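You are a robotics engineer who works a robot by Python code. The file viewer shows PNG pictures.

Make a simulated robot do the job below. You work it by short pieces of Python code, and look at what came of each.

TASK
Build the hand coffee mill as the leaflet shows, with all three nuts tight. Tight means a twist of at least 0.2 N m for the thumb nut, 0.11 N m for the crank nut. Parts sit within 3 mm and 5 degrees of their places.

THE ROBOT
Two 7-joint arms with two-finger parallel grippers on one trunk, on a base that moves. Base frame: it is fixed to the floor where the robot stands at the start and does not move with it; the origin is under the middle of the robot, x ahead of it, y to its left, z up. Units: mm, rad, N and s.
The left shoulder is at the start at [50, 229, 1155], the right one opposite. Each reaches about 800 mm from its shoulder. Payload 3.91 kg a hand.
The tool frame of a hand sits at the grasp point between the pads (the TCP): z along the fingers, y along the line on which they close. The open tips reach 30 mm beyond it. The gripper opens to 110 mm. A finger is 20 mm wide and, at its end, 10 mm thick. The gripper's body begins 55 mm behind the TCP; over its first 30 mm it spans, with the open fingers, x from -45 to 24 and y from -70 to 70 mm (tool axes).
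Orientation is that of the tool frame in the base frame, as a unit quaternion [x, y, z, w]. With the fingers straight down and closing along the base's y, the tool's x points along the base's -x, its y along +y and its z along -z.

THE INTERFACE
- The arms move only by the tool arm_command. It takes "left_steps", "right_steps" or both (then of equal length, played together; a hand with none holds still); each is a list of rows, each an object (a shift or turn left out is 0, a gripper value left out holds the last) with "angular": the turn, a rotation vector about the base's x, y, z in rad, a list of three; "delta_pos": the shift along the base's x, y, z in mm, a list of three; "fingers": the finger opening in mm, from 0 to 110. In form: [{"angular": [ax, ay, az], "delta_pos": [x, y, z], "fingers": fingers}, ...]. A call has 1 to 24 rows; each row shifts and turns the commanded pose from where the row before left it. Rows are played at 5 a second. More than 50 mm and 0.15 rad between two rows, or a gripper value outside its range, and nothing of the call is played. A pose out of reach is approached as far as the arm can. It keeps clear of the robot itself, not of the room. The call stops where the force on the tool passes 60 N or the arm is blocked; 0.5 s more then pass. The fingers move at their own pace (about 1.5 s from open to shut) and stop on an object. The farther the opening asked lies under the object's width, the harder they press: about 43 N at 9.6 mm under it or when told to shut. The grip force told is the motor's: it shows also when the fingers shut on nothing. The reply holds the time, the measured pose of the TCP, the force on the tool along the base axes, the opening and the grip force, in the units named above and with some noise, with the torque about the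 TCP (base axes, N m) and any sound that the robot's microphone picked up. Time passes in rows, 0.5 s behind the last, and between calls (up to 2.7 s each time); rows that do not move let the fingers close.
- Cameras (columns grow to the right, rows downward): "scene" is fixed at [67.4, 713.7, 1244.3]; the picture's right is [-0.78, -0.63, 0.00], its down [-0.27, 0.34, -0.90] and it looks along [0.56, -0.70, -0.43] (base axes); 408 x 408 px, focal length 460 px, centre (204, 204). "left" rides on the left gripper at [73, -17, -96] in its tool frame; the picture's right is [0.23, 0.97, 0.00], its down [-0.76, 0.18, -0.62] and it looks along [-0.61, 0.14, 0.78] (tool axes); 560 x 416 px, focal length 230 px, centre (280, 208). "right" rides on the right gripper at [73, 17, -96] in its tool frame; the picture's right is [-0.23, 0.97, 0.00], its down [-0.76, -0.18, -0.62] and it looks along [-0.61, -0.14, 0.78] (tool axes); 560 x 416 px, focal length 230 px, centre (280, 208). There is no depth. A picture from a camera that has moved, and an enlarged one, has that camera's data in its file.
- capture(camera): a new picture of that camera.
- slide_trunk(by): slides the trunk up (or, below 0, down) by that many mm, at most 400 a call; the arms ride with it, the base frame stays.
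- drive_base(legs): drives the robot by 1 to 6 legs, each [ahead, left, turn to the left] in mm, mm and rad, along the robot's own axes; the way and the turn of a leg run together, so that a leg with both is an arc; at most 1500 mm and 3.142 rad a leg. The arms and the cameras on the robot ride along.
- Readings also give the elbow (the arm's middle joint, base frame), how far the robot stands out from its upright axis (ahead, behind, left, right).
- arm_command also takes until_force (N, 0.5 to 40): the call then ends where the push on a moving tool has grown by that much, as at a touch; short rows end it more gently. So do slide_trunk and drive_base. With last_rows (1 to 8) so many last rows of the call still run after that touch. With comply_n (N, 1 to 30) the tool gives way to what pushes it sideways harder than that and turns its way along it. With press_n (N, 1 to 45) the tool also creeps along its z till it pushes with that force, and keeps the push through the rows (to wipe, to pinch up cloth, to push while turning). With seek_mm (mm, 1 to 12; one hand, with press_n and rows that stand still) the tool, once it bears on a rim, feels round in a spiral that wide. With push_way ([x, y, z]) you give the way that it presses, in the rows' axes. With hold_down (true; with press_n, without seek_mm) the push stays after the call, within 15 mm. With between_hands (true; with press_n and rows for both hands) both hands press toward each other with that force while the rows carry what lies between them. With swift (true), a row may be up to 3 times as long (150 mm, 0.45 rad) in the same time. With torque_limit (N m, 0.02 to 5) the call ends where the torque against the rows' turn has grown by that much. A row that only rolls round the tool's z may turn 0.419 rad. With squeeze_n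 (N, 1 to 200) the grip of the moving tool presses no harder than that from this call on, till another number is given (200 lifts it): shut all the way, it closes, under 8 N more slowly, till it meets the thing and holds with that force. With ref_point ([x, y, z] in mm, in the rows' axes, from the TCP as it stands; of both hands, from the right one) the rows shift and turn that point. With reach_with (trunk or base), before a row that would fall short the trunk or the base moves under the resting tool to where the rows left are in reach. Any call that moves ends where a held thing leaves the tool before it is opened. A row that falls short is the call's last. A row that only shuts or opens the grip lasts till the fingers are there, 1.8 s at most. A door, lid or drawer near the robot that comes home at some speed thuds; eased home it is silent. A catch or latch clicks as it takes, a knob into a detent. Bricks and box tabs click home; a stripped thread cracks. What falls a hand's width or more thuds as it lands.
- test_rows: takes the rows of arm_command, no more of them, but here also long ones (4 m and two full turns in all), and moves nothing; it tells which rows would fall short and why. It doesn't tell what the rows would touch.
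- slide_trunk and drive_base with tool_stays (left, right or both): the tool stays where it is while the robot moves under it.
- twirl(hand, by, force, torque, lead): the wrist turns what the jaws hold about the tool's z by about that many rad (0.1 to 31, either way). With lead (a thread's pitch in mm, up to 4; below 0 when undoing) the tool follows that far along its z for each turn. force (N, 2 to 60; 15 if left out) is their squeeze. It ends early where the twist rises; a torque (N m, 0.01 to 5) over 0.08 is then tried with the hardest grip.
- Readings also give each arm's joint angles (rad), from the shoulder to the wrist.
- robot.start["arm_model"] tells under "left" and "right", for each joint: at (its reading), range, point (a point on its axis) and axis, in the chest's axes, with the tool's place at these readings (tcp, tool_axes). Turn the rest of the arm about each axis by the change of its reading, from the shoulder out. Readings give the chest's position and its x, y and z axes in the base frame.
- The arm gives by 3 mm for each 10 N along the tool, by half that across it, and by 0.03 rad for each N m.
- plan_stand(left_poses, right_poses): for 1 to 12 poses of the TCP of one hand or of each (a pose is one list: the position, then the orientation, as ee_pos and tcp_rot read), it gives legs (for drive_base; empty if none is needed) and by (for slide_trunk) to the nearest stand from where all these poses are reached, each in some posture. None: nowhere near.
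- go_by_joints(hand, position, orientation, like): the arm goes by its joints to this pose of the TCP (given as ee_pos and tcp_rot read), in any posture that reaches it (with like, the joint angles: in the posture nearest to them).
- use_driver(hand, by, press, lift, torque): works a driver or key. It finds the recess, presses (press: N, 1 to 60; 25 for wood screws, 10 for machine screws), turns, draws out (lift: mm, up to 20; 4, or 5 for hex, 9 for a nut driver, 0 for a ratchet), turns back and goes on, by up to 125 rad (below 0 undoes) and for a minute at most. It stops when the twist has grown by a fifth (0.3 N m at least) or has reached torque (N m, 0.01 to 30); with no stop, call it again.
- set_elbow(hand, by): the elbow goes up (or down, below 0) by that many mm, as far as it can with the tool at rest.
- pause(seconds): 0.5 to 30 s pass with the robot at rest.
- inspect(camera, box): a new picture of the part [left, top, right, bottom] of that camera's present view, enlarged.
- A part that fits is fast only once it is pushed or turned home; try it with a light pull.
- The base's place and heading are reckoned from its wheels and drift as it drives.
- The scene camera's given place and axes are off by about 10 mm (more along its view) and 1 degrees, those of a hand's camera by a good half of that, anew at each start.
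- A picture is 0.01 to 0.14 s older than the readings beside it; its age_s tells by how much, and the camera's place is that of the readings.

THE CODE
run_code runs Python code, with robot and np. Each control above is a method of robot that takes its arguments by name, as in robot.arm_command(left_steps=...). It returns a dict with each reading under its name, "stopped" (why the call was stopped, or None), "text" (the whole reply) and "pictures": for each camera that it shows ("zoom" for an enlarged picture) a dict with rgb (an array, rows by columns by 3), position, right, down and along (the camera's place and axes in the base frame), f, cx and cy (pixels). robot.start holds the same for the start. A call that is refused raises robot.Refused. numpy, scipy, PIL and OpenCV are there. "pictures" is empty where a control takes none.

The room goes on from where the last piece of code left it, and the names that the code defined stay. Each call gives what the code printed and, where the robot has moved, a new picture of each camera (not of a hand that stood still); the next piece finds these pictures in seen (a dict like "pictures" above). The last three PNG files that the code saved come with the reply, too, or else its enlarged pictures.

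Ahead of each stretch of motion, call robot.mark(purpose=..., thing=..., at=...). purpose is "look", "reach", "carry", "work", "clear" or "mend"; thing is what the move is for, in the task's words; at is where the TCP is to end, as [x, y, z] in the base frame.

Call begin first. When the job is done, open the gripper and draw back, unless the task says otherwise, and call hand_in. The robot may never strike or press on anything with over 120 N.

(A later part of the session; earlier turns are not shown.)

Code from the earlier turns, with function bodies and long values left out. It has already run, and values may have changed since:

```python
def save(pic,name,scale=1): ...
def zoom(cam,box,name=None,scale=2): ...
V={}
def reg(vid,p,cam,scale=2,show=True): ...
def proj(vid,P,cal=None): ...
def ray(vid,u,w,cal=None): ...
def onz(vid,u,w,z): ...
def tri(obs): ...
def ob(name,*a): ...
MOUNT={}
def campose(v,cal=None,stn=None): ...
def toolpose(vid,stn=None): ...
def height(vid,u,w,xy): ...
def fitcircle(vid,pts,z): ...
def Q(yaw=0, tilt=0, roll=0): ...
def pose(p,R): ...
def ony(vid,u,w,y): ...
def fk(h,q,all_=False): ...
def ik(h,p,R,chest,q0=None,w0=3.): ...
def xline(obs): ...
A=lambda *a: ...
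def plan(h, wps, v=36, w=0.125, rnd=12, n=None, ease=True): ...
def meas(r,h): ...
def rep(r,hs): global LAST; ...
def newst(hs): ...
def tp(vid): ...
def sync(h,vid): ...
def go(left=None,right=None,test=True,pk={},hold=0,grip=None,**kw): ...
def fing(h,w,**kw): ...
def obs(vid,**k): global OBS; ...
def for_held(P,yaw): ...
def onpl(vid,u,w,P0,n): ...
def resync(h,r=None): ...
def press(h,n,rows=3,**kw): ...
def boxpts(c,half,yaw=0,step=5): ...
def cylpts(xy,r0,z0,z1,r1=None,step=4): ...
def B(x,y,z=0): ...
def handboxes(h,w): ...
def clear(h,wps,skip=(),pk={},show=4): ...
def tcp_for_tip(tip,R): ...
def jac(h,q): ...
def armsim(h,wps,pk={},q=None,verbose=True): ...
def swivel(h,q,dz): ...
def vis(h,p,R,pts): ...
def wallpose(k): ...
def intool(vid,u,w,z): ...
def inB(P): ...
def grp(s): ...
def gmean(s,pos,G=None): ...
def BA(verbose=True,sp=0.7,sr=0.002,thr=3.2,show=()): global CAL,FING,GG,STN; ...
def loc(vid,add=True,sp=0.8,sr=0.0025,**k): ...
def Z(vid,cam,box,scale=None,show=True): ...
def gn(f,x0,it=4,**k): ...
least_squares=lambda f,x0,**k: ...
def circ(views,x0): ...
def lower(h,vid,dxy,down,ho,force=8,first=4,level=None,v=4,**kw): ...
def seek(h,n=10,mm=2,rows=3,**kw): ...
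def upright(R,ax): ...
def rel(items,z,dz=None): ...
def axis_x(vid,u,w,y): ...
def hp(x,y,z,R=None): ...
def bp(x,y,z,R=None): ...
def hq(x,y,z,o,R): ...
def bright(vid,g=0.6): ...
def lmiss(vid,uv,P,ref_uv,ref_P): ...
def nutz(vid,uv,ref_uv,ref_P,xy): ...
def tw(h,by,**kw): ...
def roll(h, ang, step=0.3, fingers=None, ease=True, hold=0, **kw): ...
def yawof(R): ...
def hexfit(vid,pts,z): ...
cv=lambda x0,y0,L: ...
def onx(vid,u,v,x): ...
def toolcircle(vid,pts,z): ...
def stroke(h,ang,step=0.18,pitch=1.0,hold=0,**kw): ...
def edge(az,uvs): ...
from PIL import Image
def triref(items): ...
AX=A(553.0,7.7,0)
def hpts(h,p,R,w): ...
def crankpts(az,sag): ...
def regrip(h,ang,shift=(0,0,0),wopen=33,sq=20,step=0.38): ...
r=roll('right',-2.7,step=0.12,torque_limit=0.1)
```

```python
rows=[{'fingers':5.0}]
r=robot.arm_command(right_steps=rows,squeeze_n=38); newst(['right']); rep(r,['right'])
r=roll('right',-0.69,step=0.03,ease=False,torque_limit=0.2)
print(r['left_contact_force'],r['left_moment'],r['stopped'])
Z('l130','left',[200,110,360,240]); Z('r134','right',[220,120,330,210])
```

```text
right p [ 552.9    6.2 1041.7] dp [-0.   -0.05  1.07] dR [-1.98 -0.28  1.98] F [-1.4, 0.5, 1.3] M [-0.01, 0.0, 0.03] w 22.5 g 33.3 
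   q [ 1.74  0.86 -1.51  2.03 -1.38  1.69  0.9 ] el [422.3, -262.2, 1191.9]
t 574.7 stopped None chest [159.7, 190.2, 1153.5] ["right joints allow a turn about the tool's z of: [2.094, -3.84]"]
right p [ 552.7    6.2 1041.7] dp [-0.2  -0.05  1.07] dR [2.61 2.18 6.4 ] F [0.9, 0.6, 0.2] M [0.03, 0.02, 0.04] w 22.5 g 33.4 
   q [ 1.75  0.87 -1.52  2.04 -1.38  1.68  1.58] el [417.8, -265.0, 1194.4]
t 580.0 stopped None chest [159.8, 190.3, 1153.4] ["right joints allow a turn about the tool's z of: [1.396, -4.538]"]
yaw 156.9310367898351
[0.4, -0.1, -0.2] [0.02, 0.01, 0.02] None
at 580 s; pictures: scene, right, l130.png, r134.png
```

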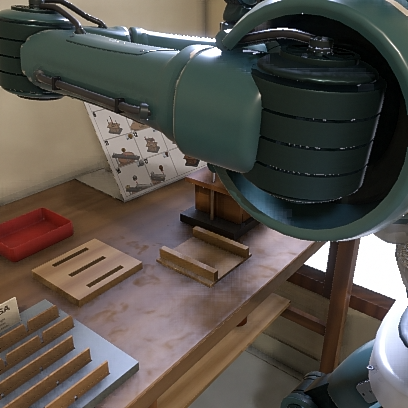

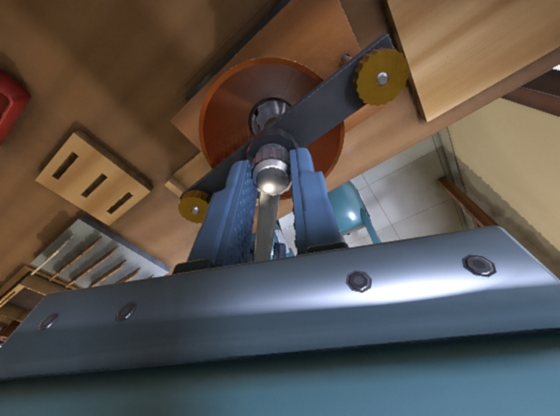

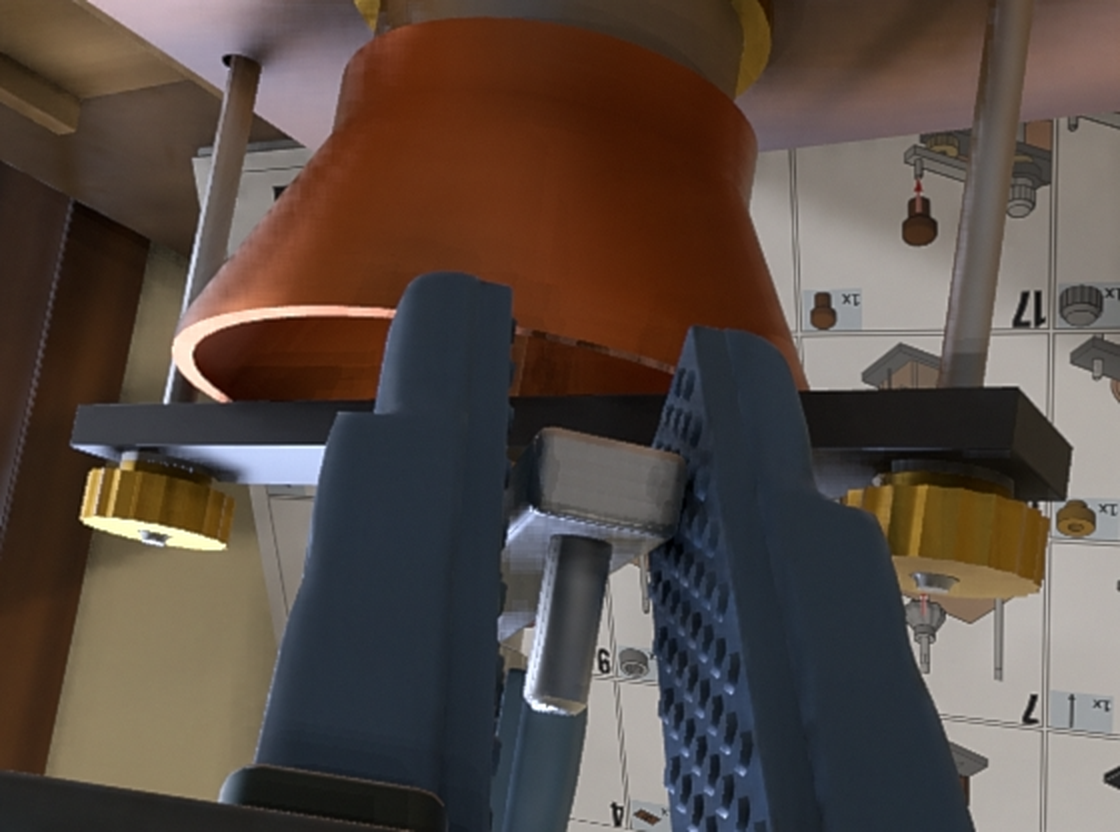

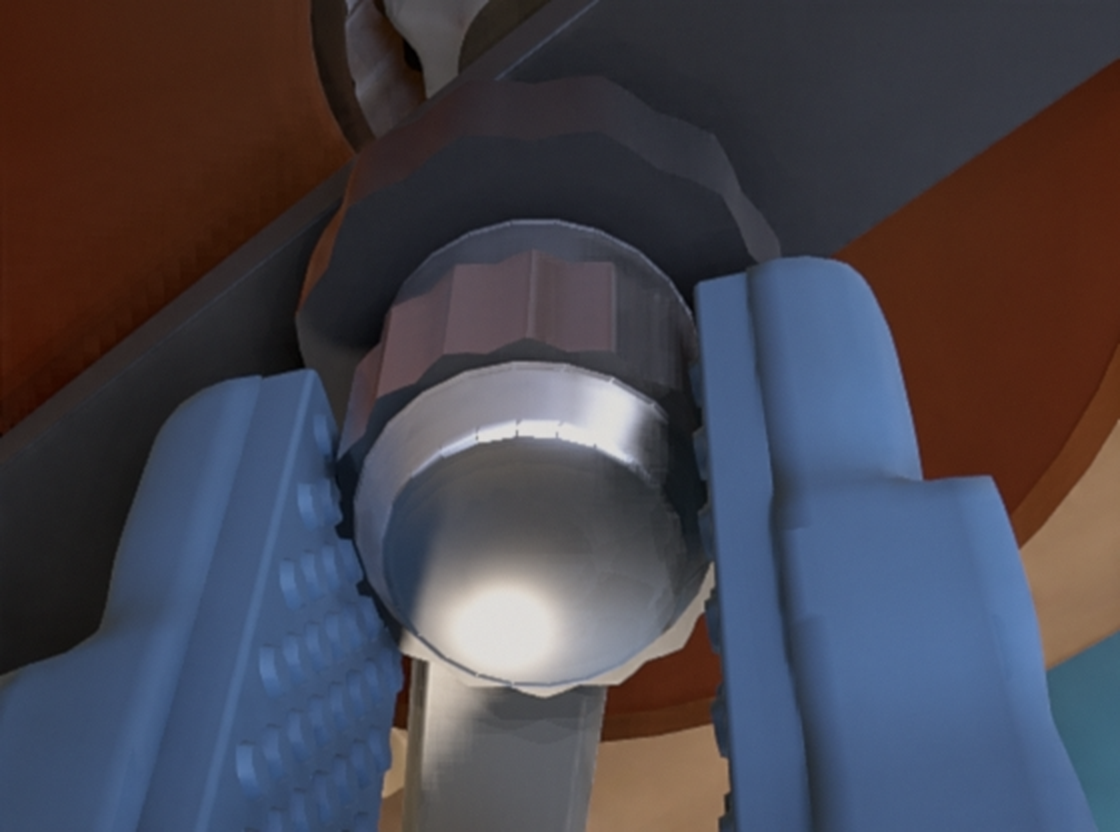

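```python
print([l for l in r['text'].split('\n') if 'sound' in l or 'heard' in l])
r=roll('right',-1.2,step=0.06,ease=False,torque_limit=0.18)
print(r['left_contact_force'],r['left_moment'],r['stopped'])
print([l for l in r['text'].split('\n') if 'sound' in l or 'heard' in l])
Z('l131','left',[200,110,360,240]); Z('r135','right',[220,120,330,210])
```

```text
[]
right p [ 553.7    6.4 1039.4] dp [ 0.8   0.15 -1.23] dR [1.74 0.53 7.13] F [-0.1, 0.6, -0.3] M [0.1, -0.12, 0.05] w 22.5 g 33.1 
   q [ 1.78  0.87 -1.56  2.04 -1.37  1.67  2.78] el [419.0, -261.1, 1197.0]
t 585.2 stopped None chest [159.8, 190.2, 1153.4] ["right joints allow a turn about the tool's z of: [0.175, -5.76]"]
yaw 88.21730557073327
[0.3, 0.8, 0.9] [0.0, 0.01, -0.02] None
[]
at 585 s; pictures: scene, right, l131.png, r135.png
```

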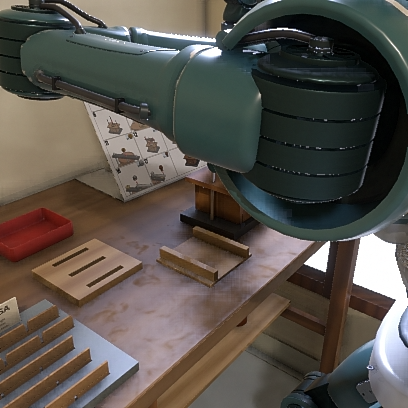

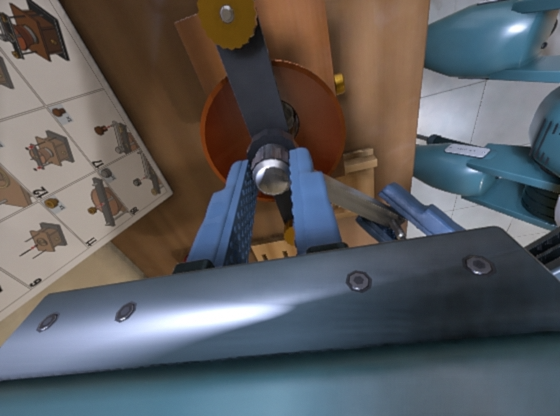

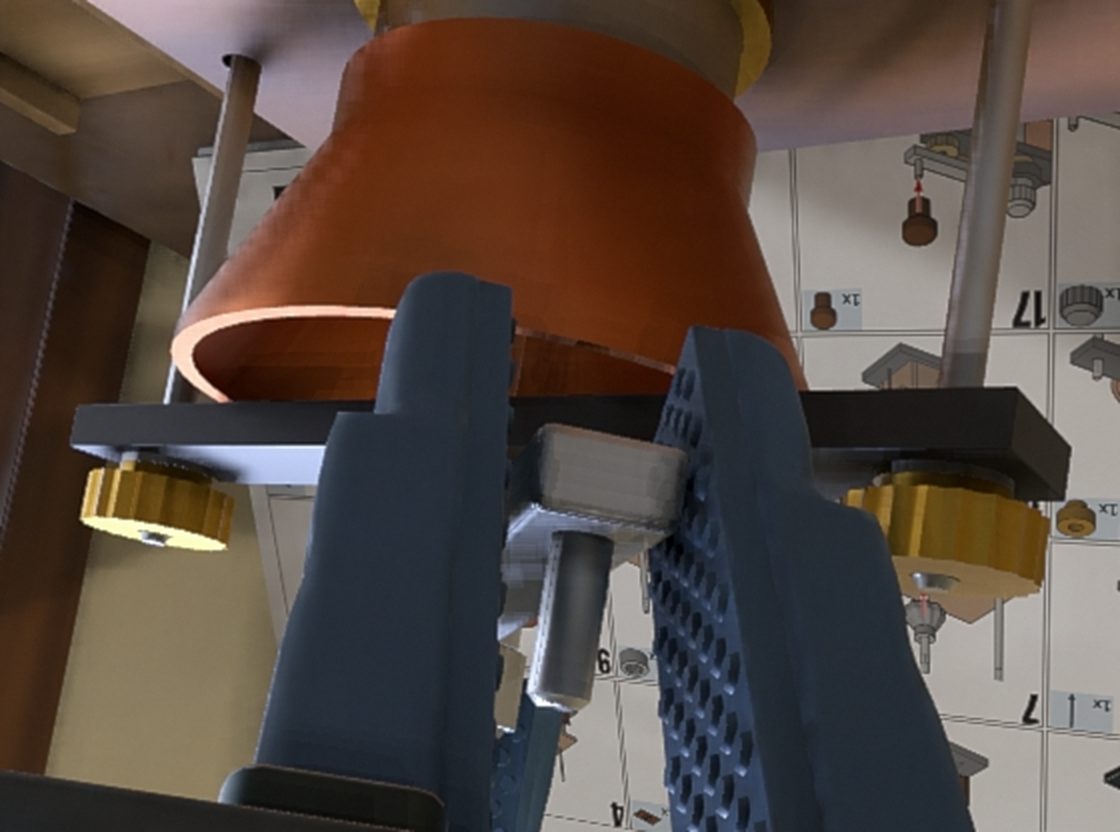

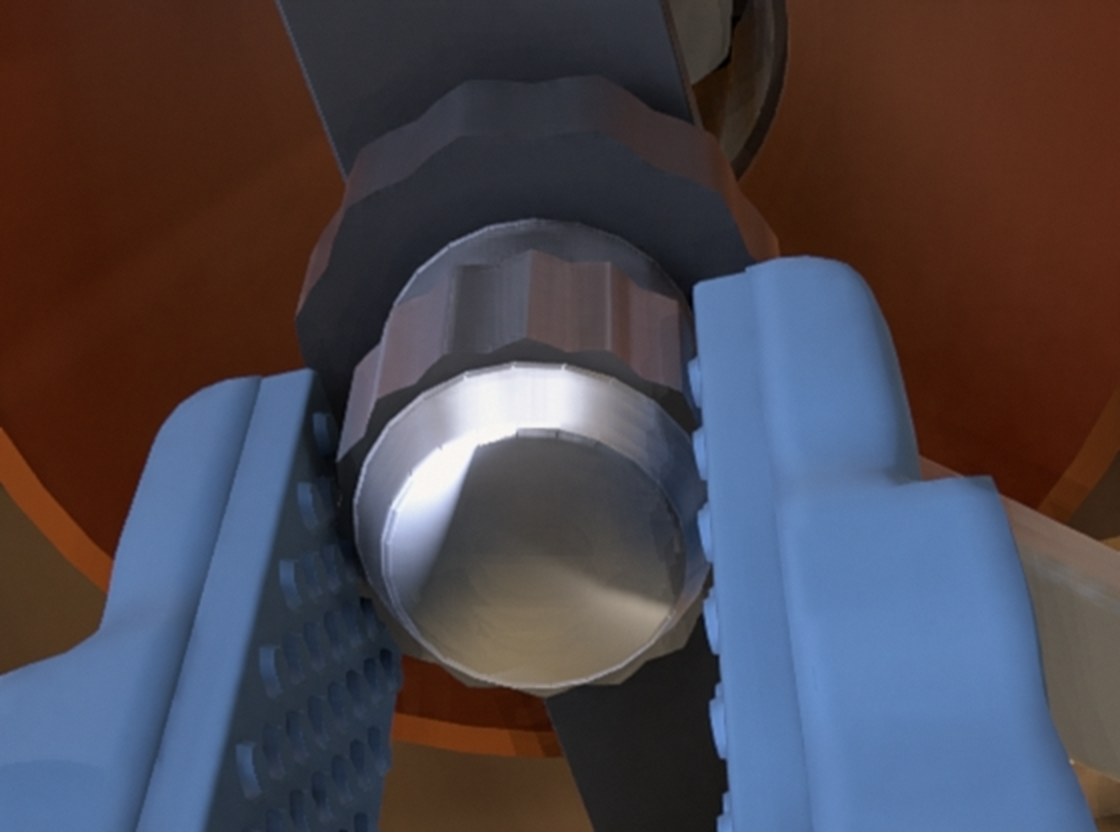

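```python
import cv2
def rect(vid,z,c=(553,7.7),half=26,ppm=10,gain=2.0):
    n=int(2*half*ppm); g=(np.arange(n)-n/2)/ppm
    X,Y=np.meshgrid(g,g); P=np.stack([c[0]-Y,c[1]-X,np.full_like(X,z)],-1).reshape(-1,3)
    v=V[vid]; d=P-np.array(v['position']); zc=d@np.array(v['along'])
    u=v['cx']+v['f']*(d@np.array(v['right']))/zc; w=v['cy']+v['f']*(d@np.array(v['down']))/zc
    im=cv2.remap(v['rgb'],u.reshape(n,n).astype('f4'),w.reshape(n,n).astype('f4'),cv2.INTER_CUBIC)
    return np.clip(255*(im/255.)**(1/gain),0,255).astype('u1')
ids=['r127','r128','r129','r130','r131','r132','r133','r134','r135']
ims=[rect(v,999.5,ppm=8) for v in ids]
for im,v in zip(ims,ids): cv2.putText(im,v,(5,20),0,0.7,(255,255,0),2)
G=np.vstack([np.hstack(ims[i:i+3]) for i in (0,3,6)]); Image.fromarray(G).save('/tmp/wheel.png')
```

```text
at 585 s; pictures: wheel.png
```

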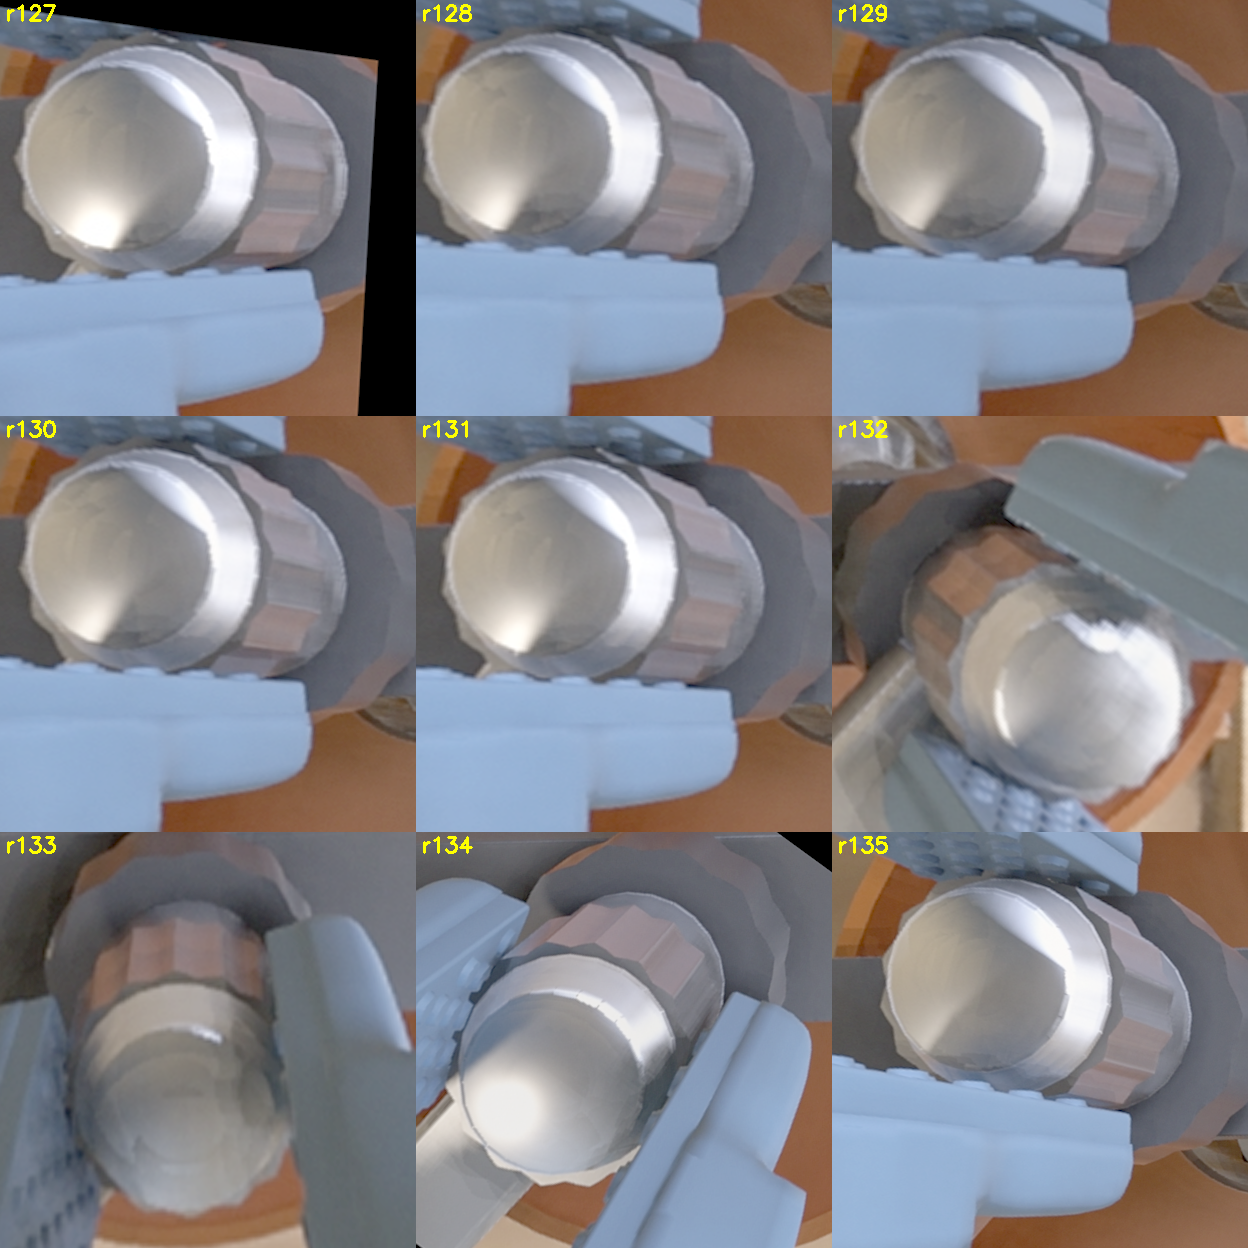

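```python
def rect_tool(vid,zt,half=24,ppm=12,gain=2.2,c=(0,0)):
    v=V[vid]; t,Rm=MOUNT[v['cam']]
    n=int(2*half*ppm); g=(np.arange(n)-n/2)/ppm; X,Y=np.meshgrid(g,g)
    P=np.stack([c[0]-Y,c[1]+X,np.full_like(X,zt)],-1).reshape(-1,3)
    d=(P-t)@Rm
    # zoom intrinsics
    u=v['cx']+v['f']*d[:,0]/d[:,2]; w=v['cy']+v['f']*d[:,1]/d[:,2]
    im=cv2.remap(v['rgb'],u.reshape(n,n).astype('f4'),w.reshape(n,n).astype('f4'),cv2.INTER_CUBIC)
    return np.clip(255*(im/255.)**(1/gain),0,255).astype('u1')
print(MOUNT['right'])
ids=['r128','r129','r130','r131','r132','r133','r134','r135']
ims=[rect_tool(v,42.0,ppm=12)[:330] for v in ids]
for im,v in zip(ims,ids): cv2.putText(im,v,(5,20),0,0.7,(255,255,0),2)
G=np.vstack([np.hstack(ims[i:i+2]) for i in (0,2,4,6)]); Image.fromarray(G).save('/tmp/wheel2.png')
print([k for k in V if k[0]=='r' and k[1:].isdigit() and int(k[1:])>100],[k for k in V if k[0]=='l' and k[1:].isdigit() and int(k[1:])>100])
```

```text
(array([ 72.5,  17. , -95.5]), array([[-0.23, -0.76, -0.61],
       [ 0.97, -0.18, -0.14],
       [ 0.  , -0.62,  0.78]]))
['r101', 'r102', 'r103', 'r104', 'r105', 'r106', 'r107', 'r108', 'r109', 'r110', 'r111', 'r112', 'r113', 'r114', 'r115', 'r116', 'r117', 'r118', 'r119', 'r120', 'r121', 'r122', 'r123', 'r124', 'r125', 'r126', 'r127', 'r128', 'r129', 'r130', 'r131', 'r132', 'r133', 'r134', 'r135'] ['l101', 'l102', 'l103', 'l104', 'l105', 'l106', 'l107', 'l108', 'l109', 'l110', 'l111', 'l112', 'l113', 'l114', 'l115', 'l116', 'l117', 'l118', 'l119', 'l120', 'l121', 'l122', 'l123', 'l124', 'l125', 'l126', 'l127', 'l128', 'l129', 'l130', 'l131']
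at 585 s; pictures: wheel2.png
```

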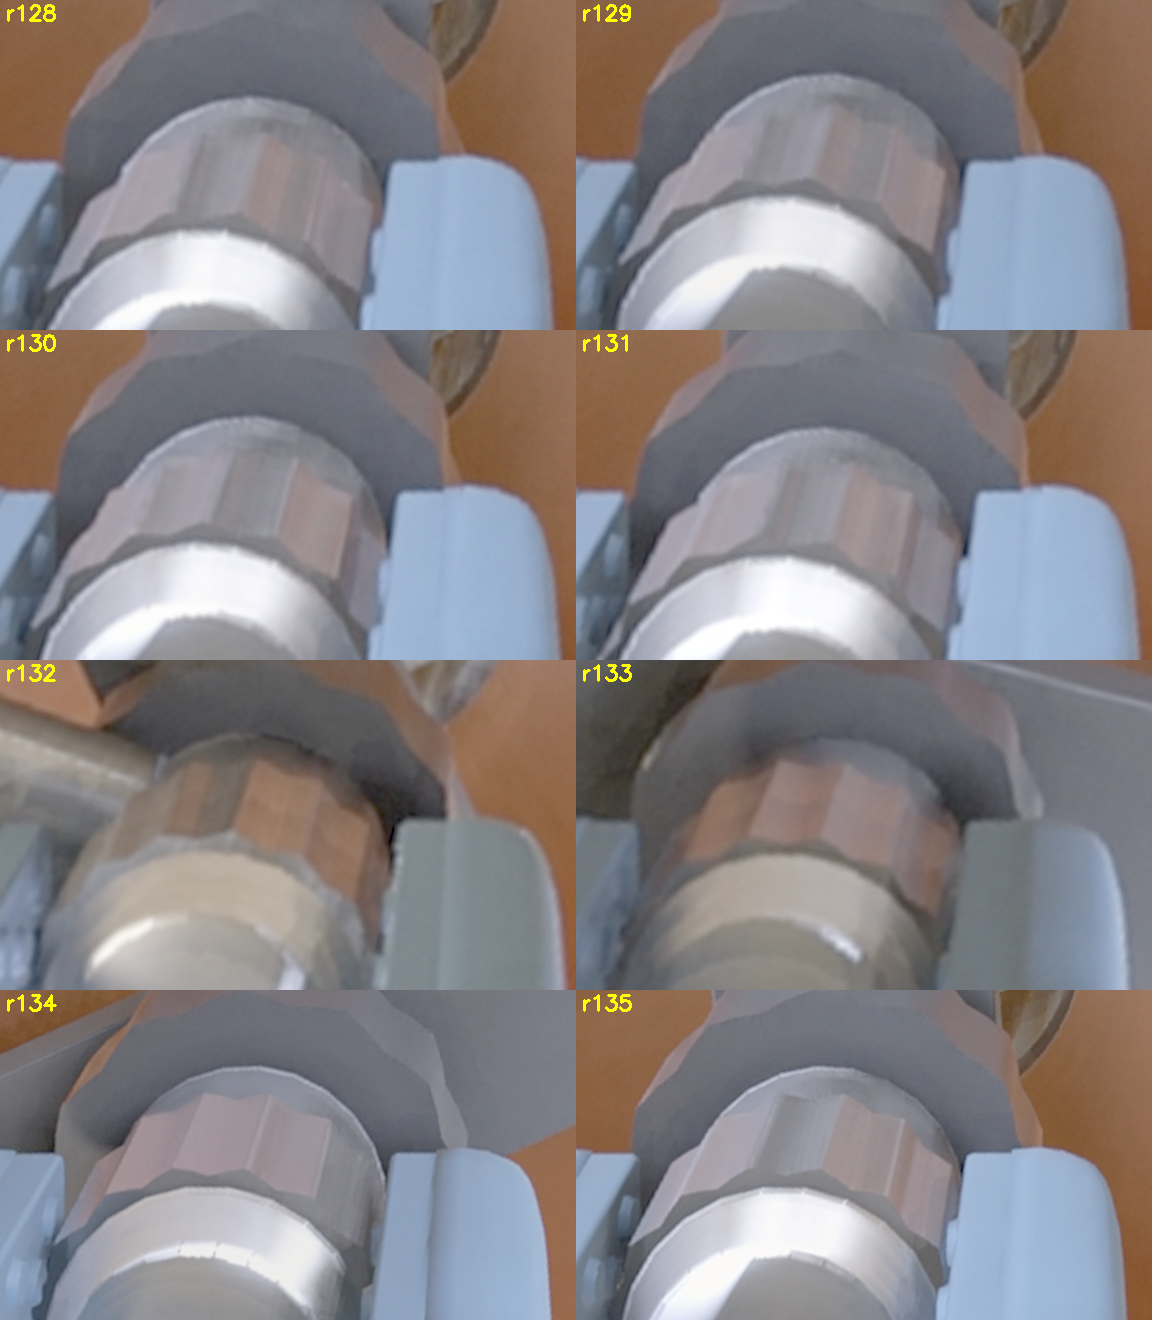

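```python
def sheet(ids,name,w=400,cols=4,gain=1.5):
    ims=[]
    for v in ids:
        im=V[v]['rgb']; im=cv2.resize(im,(w,int(w*416/560)),interpolation=cv2.INTER_AREA); im=np.clip(255*(im/255.)**(1/gain),0,255).astype('u1').copy()
        cv2.putText(im,v,(5,20),0,0.7,(255,255,0),2); ims.append(im)
    while len(ims)%cols: ims.append(np.zeros_like(ims[0]))
    Image.fromarray(np.vstack([np.hstack(ims[i:i+cols]) for i in range(0,len(ims),cols)])).save(name)
sheet(['r%d'%i for i in range(101,125)],'/tmp/shR.png',w=340)
sheet(['l%d'%i for i in range(101,121)],'/tmp/shL.png',w=340)
```

```text
at 585 s; pictures: shR.png, shL.png
```

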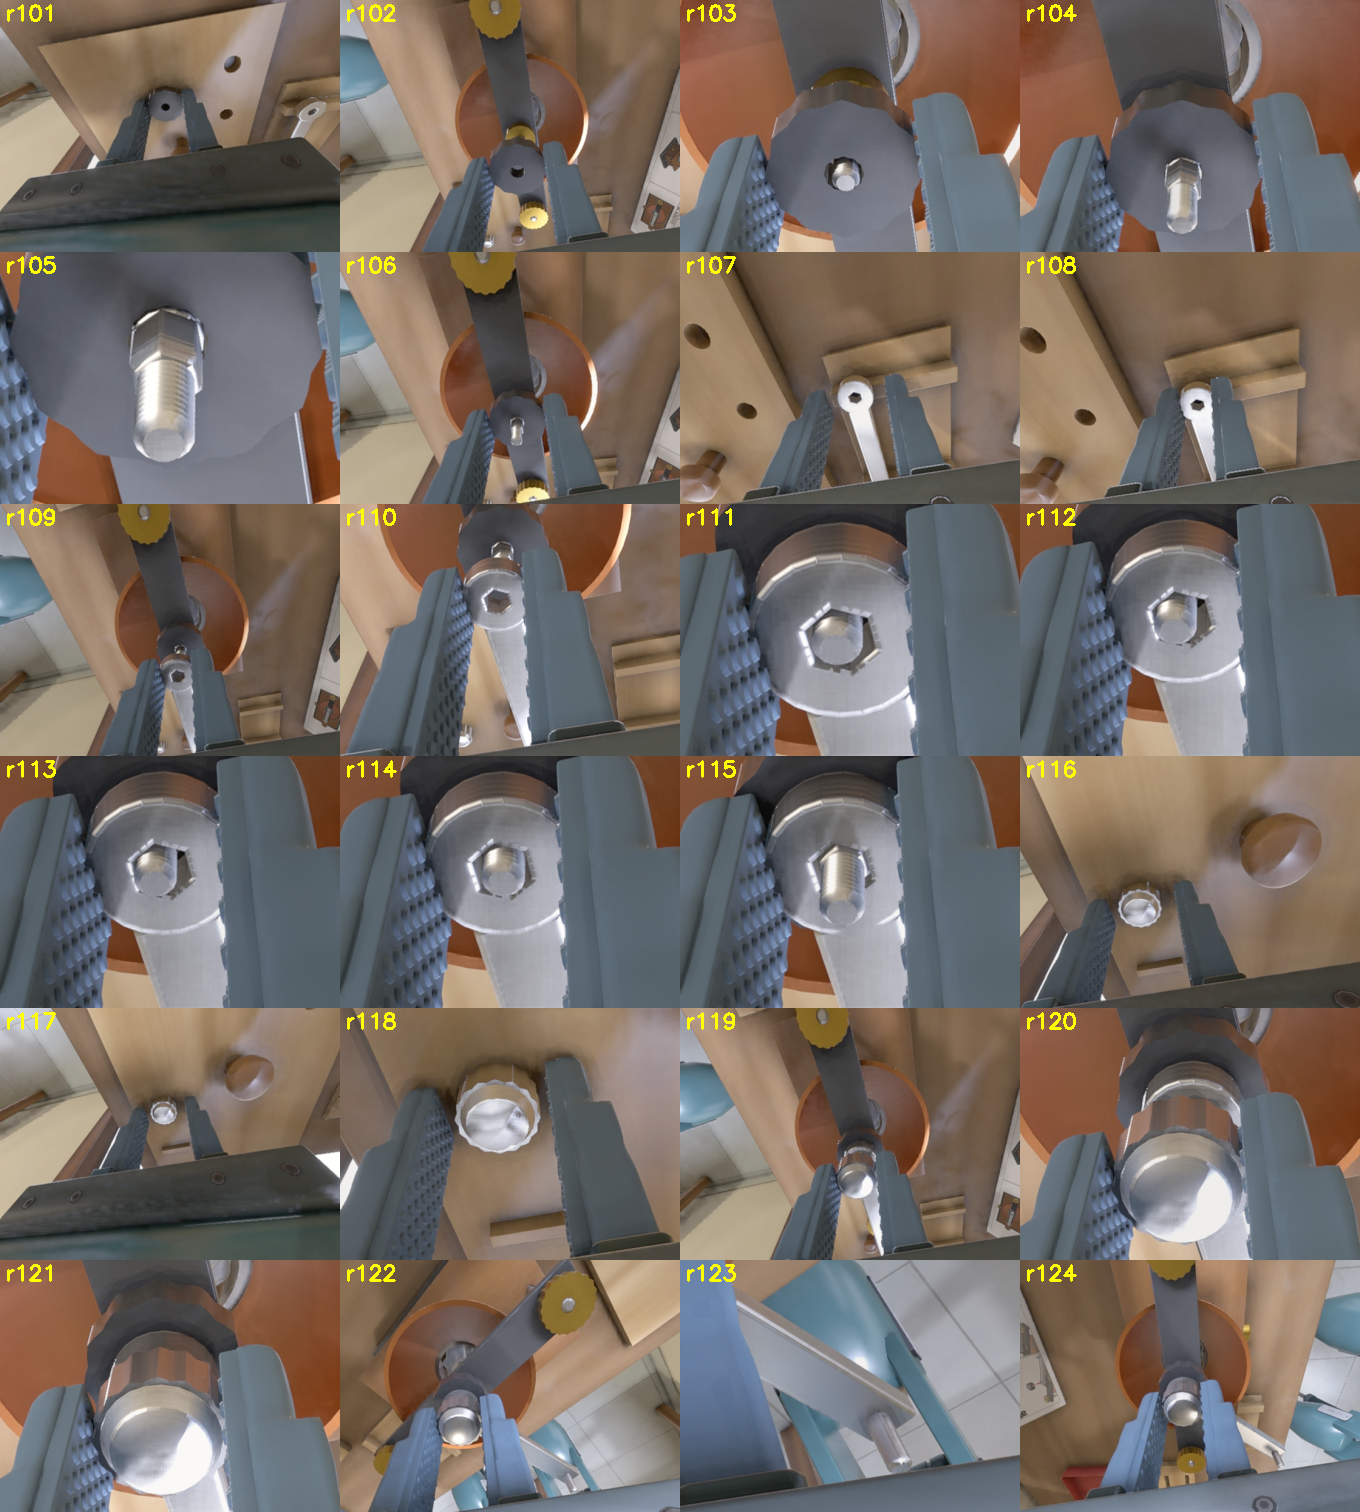

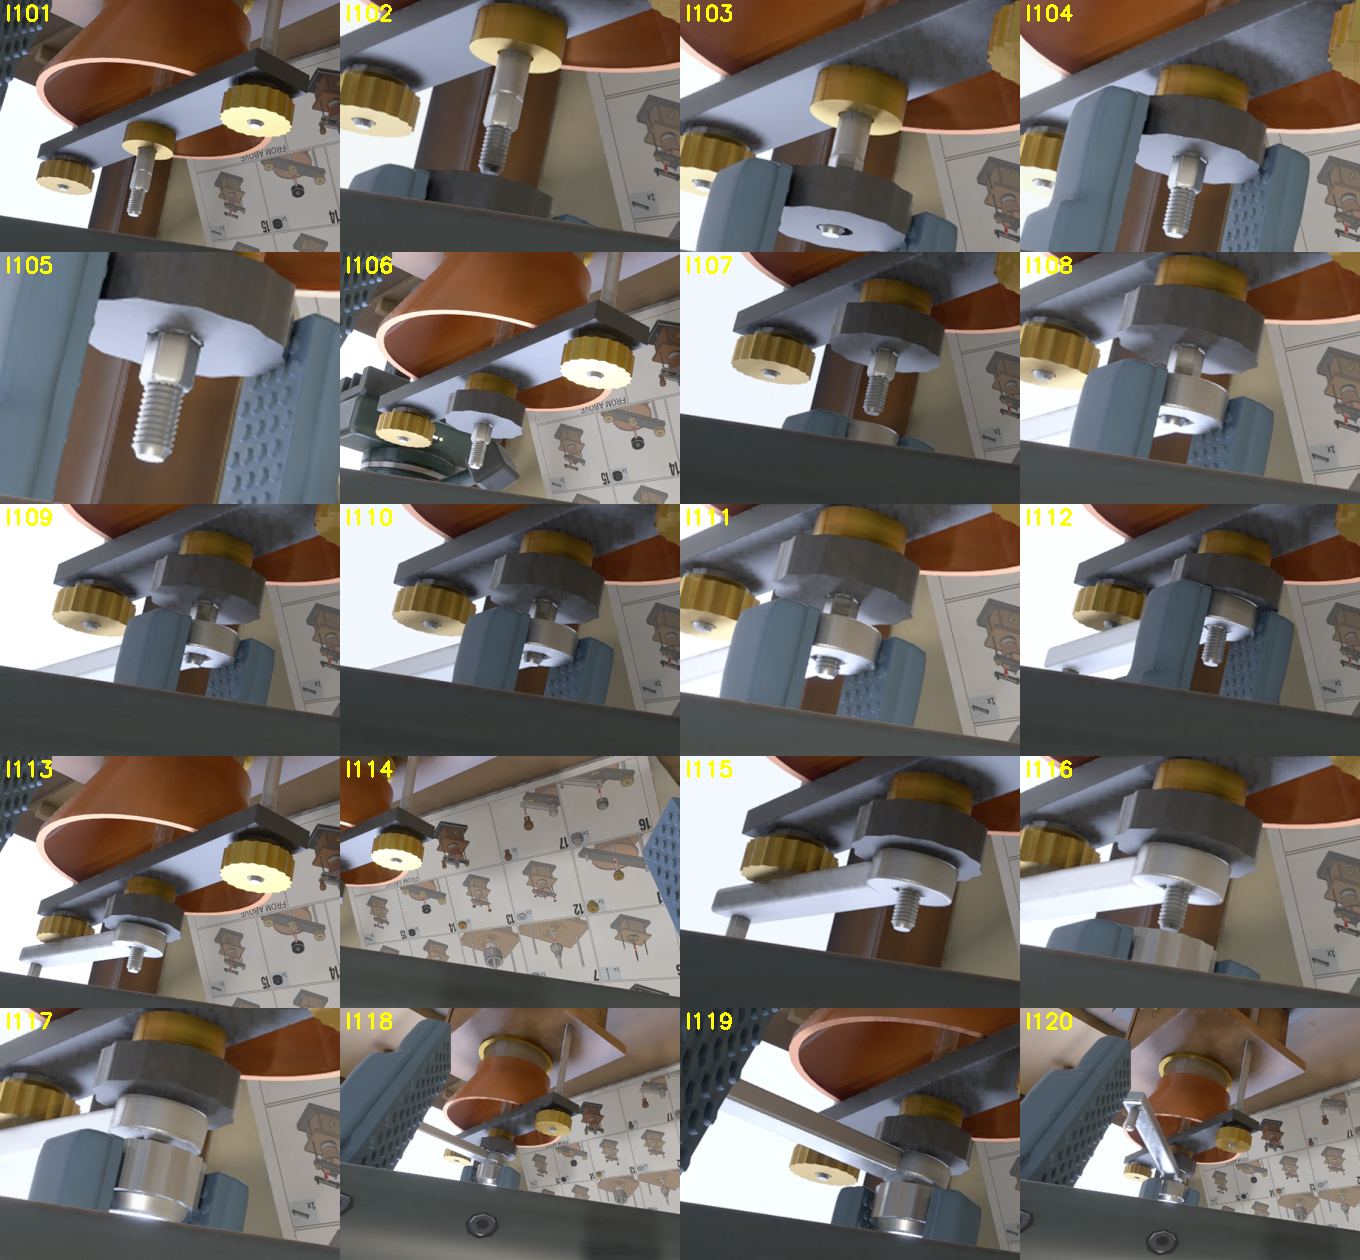

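```python
def polar(vid,z=999.5,c=(553,7.0),r0=11,r1=24,ppd=3,ppm=12):
    th=np.radians(np.arange(0,360,1/ppd)); rr=np.arange(r1,r0,-1/ppm); T,RR=np.meshgrid(th,rr)
    P=np.stack([c[0]+RR*np.cos(T),c[1]+RR*np.sin(T),np.full_like(T,z)],-1).reshape(-1,3)
    v=V[vid]; d=P-np.array(v['position']); zc=d@np.array(v['along'])
    u=v['cx']+v['f']*(d@np.array(v['right']))/zc; w=v['cy']+v['f']*(d@np.array(v['down']))/zc
    im=cv2.remap(v['rgb'],u.reshape(T.shape).astype('f4'),w.reshape(T.shape).astype('f4'),cv2.INTER_CUBIC)
    im=np.clip((im.astype(float)-15)*2.6,0,255).astype('u1').copy()
    for a in range(0,360,30): cv2.line(im,(a*ppd,0),(a*ppd,12),(255,255,0),1); cv2.putText(im,str(a),(a*ppd+2,22),0,0.4,(255,255,0),1)
    cv2.putText(im,vid,(5,140),0,0.7,(0,255,0),2); return im
ids=['r106','r128','r129','r130','r131','r132','r133','r134','r135']
Image.fromarray(np.vstack([polar(v,ppd=4) for v in ids])).save('/tmp/polar.png')
```

```text
at 585 s; pictures: polar.png
```

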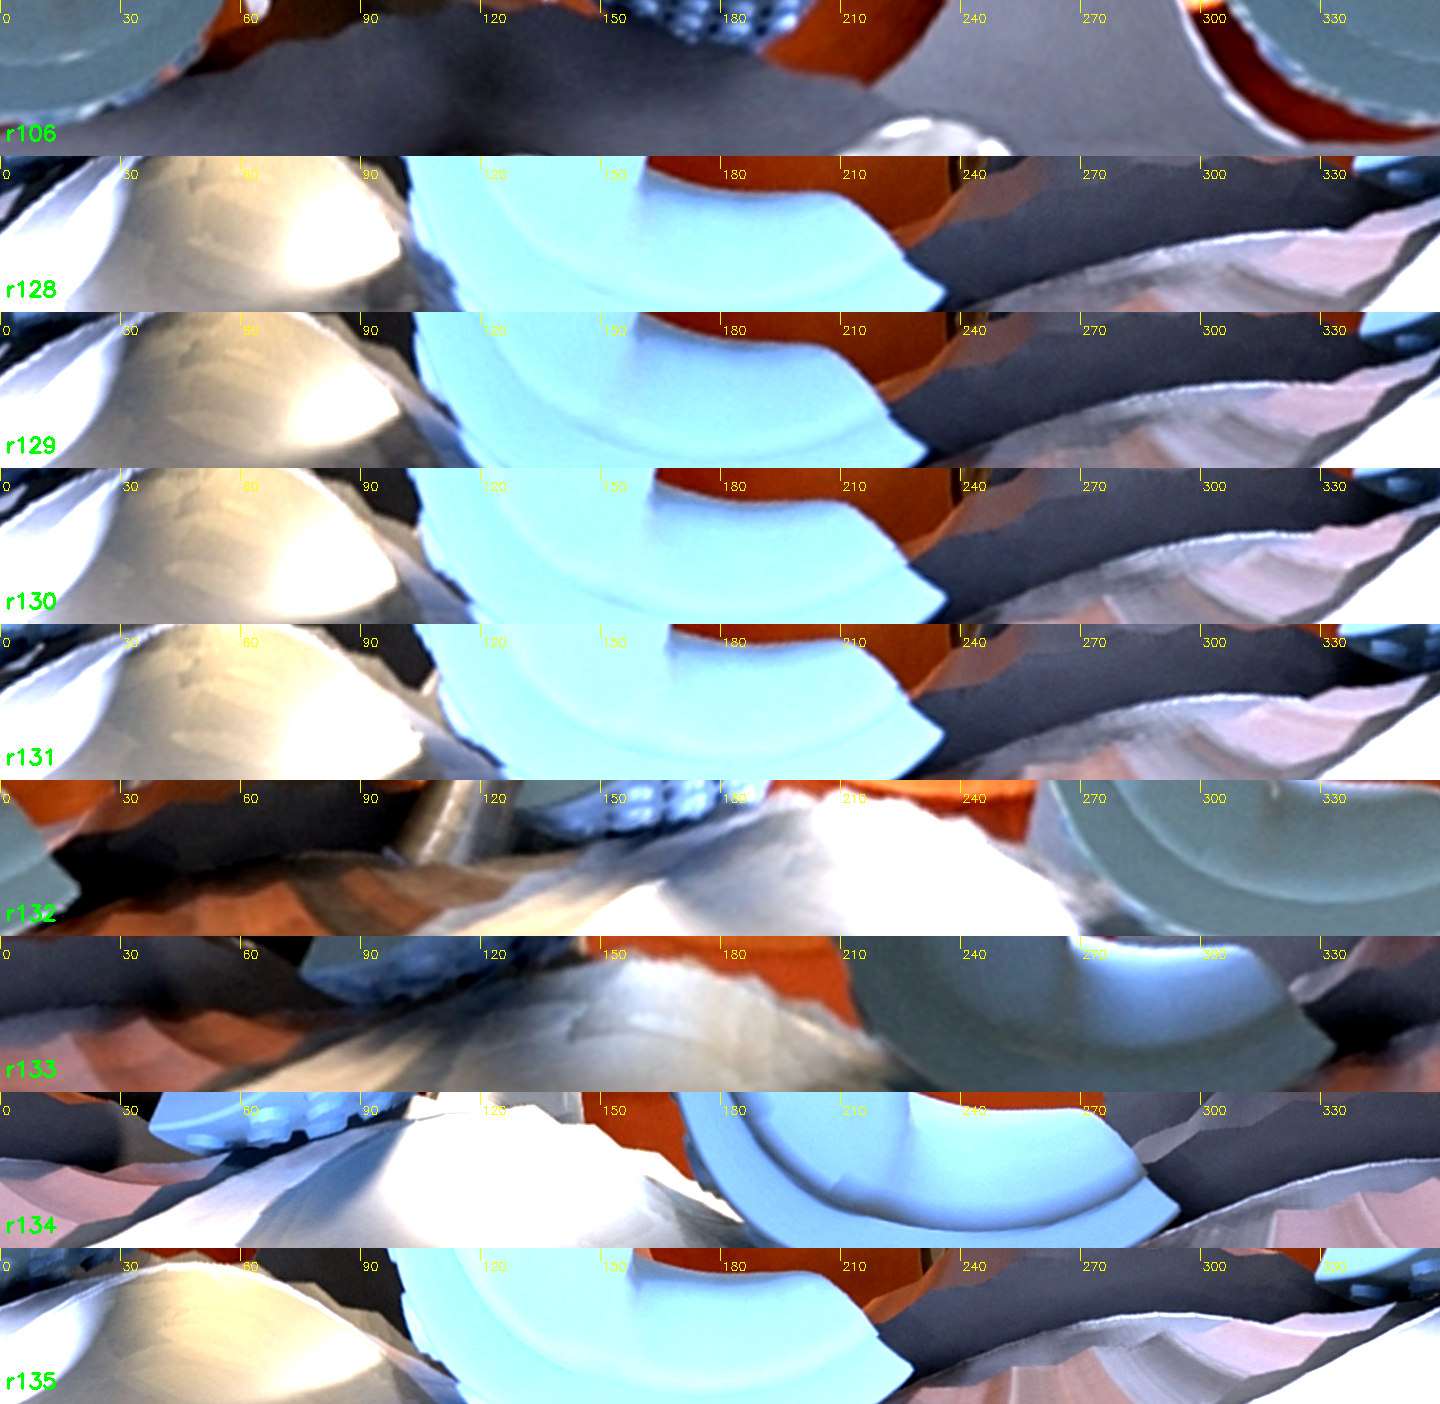

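```python
def rt(vid,zt,half=24,ppm=12,gain=1.6,c=(0,0)):
    im=rect_tool(vid,zt,half,ppm,gain,c).copy(); cv2.putText(im,vid,(5,20),0,0.7,(255,255,0),2); return im
for v in ['r103','r104','r105','r111','r114','r115']: print(v,tp(v)[0],yawof(tp(v)[1]))
z=lambda v,zz: tp(v)[0][2]-zz
G=np.vstack([np.hstack([rt('r104',z('r104',999.5)),rt('r105',z('r105',1007.0),half=12,ppm=24)]),np.hstack([rt('r111',z('r115',1007.8),half=12,ppm=24),rt('r115',z('r115',1007.8),half=12,ppm=24)])])
Image.fromarray(G).save('/tmp/hex.png')
a=cv2.cvtColor(V['r134']['rgb'],cv2.COLOR_RGB2GRAY).astype('f4'); b=cv2.cvtColor(V['r135']['rgb'],cv2.COLOR_RGB2GRAY).astype('f4')
def ed(x):
    x=cv2.GaussianBlur(np.log(x+10),(0,0),1.2); return np.clip(np.hypot(cv2.Sobel(x,cv2.CV_32F,1,0),cv2.Sobel(x,cv2.CV_32F,0,1))*900,0,255)
E=np.stack([ed(a),ed(b),ed(b)],-1).astype('u1'); Image.fromarray(E[:260,120:420]).resize((1200,1040),Image.LANCZOS).save('/tmp/ov.png')
```

```text
r103 [ 552.82    9.55 1040.04] -84.91137374563687
r104 [ 552.95    7.22 1022.49] -84.95497595968162
r105 [ 552.95    7.22 1022.49] -84.95497595968162
r111 [ 553.6     8.97 1039.9 ] -89.45378634633204
r114 [ 552.33    8.01 1037.84] -89.37546099767471
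r115 [ 553.1     8.46 1030.83] -89.40956296628998
at 585 s; pictures: hex.png, ov.png
```

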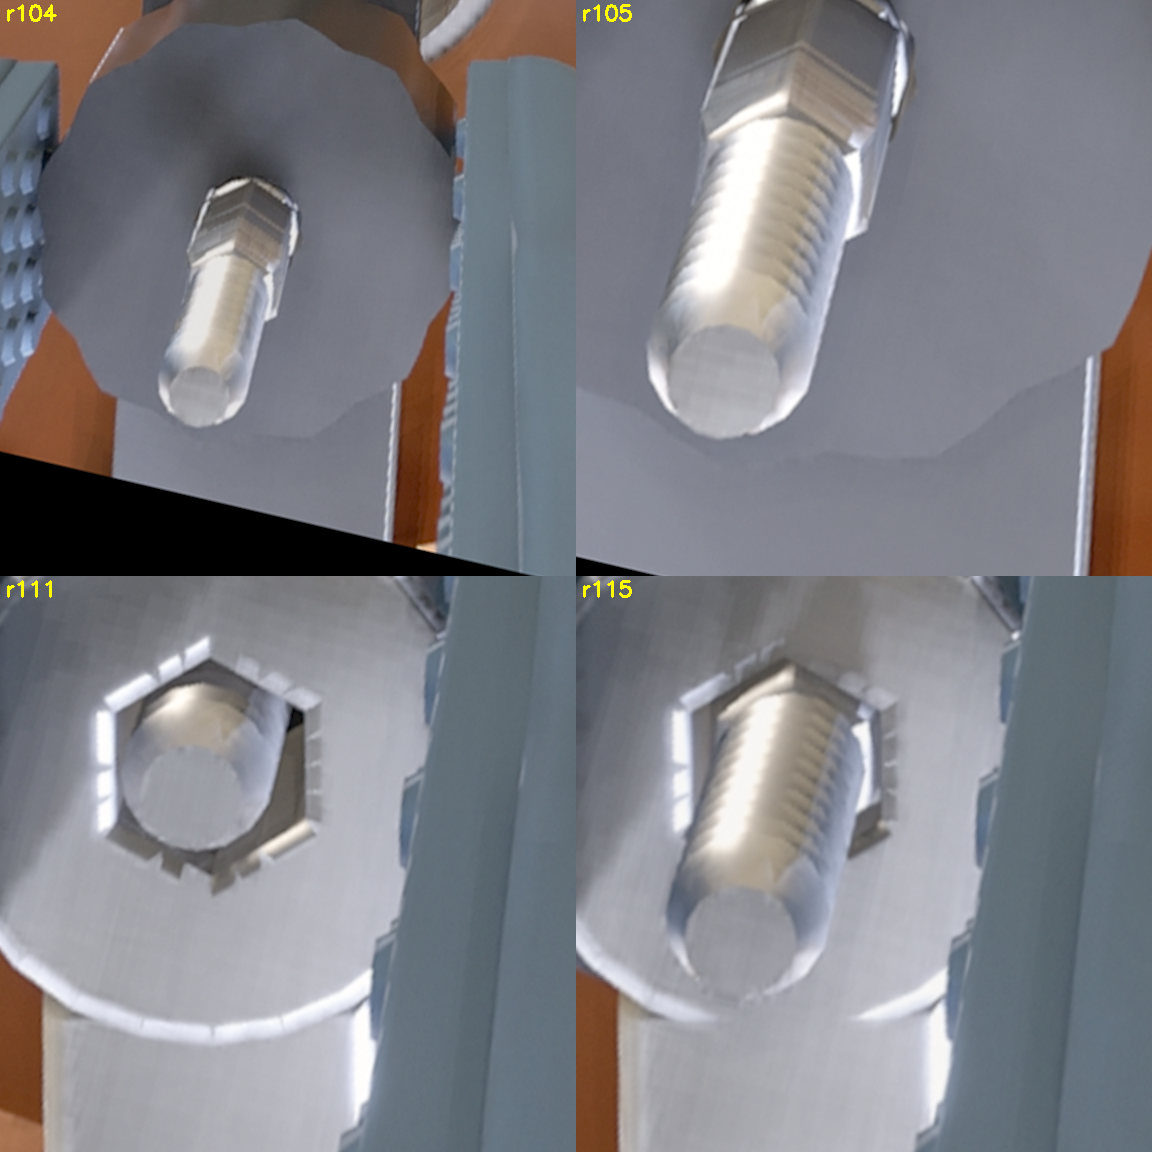

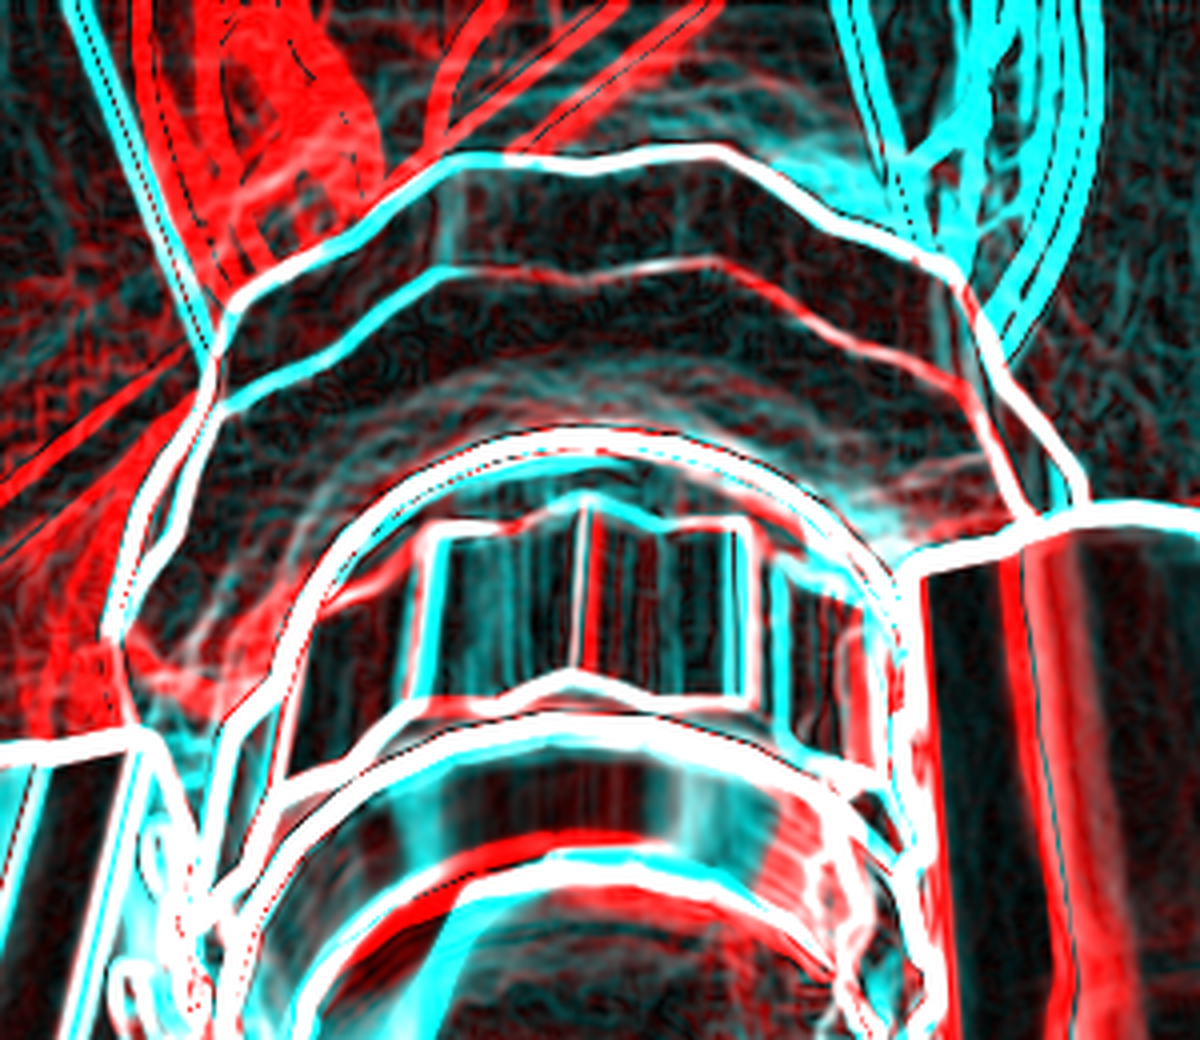

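```python
for uv in [(296,317.5),(352.5,204),(460,135),(596,131),(722.5,192.5)]:
    p,R=tp('r135'); P=onz('r135',*uv,999.5); print(P,np.hypot(*(P-AX)[:2]),np.degrees(np.arctan2((P-AX)[1],(P-AX)[0])))
print(tp('r135')[0])
```

```text
[567.34  -2.04 999.5 ] 17.332670278593238 -34.181930024956905
[561.11  -8.5  999.5 ] 18.117908905242334 -63.40504960845739
[553.08 -11.03 999.5 ] 18.727690223628144 -89.74056039936245
[544.75  -9.07 999.5 ] 18.684463932312354 -116.19539972420247
[537.98  -3.11 999.5 ] 18.508334477162492 -144.25679253061577
[ 552.43    6.49 1041.32]
at 585 s; pictures: none, as the robot has not moved
```

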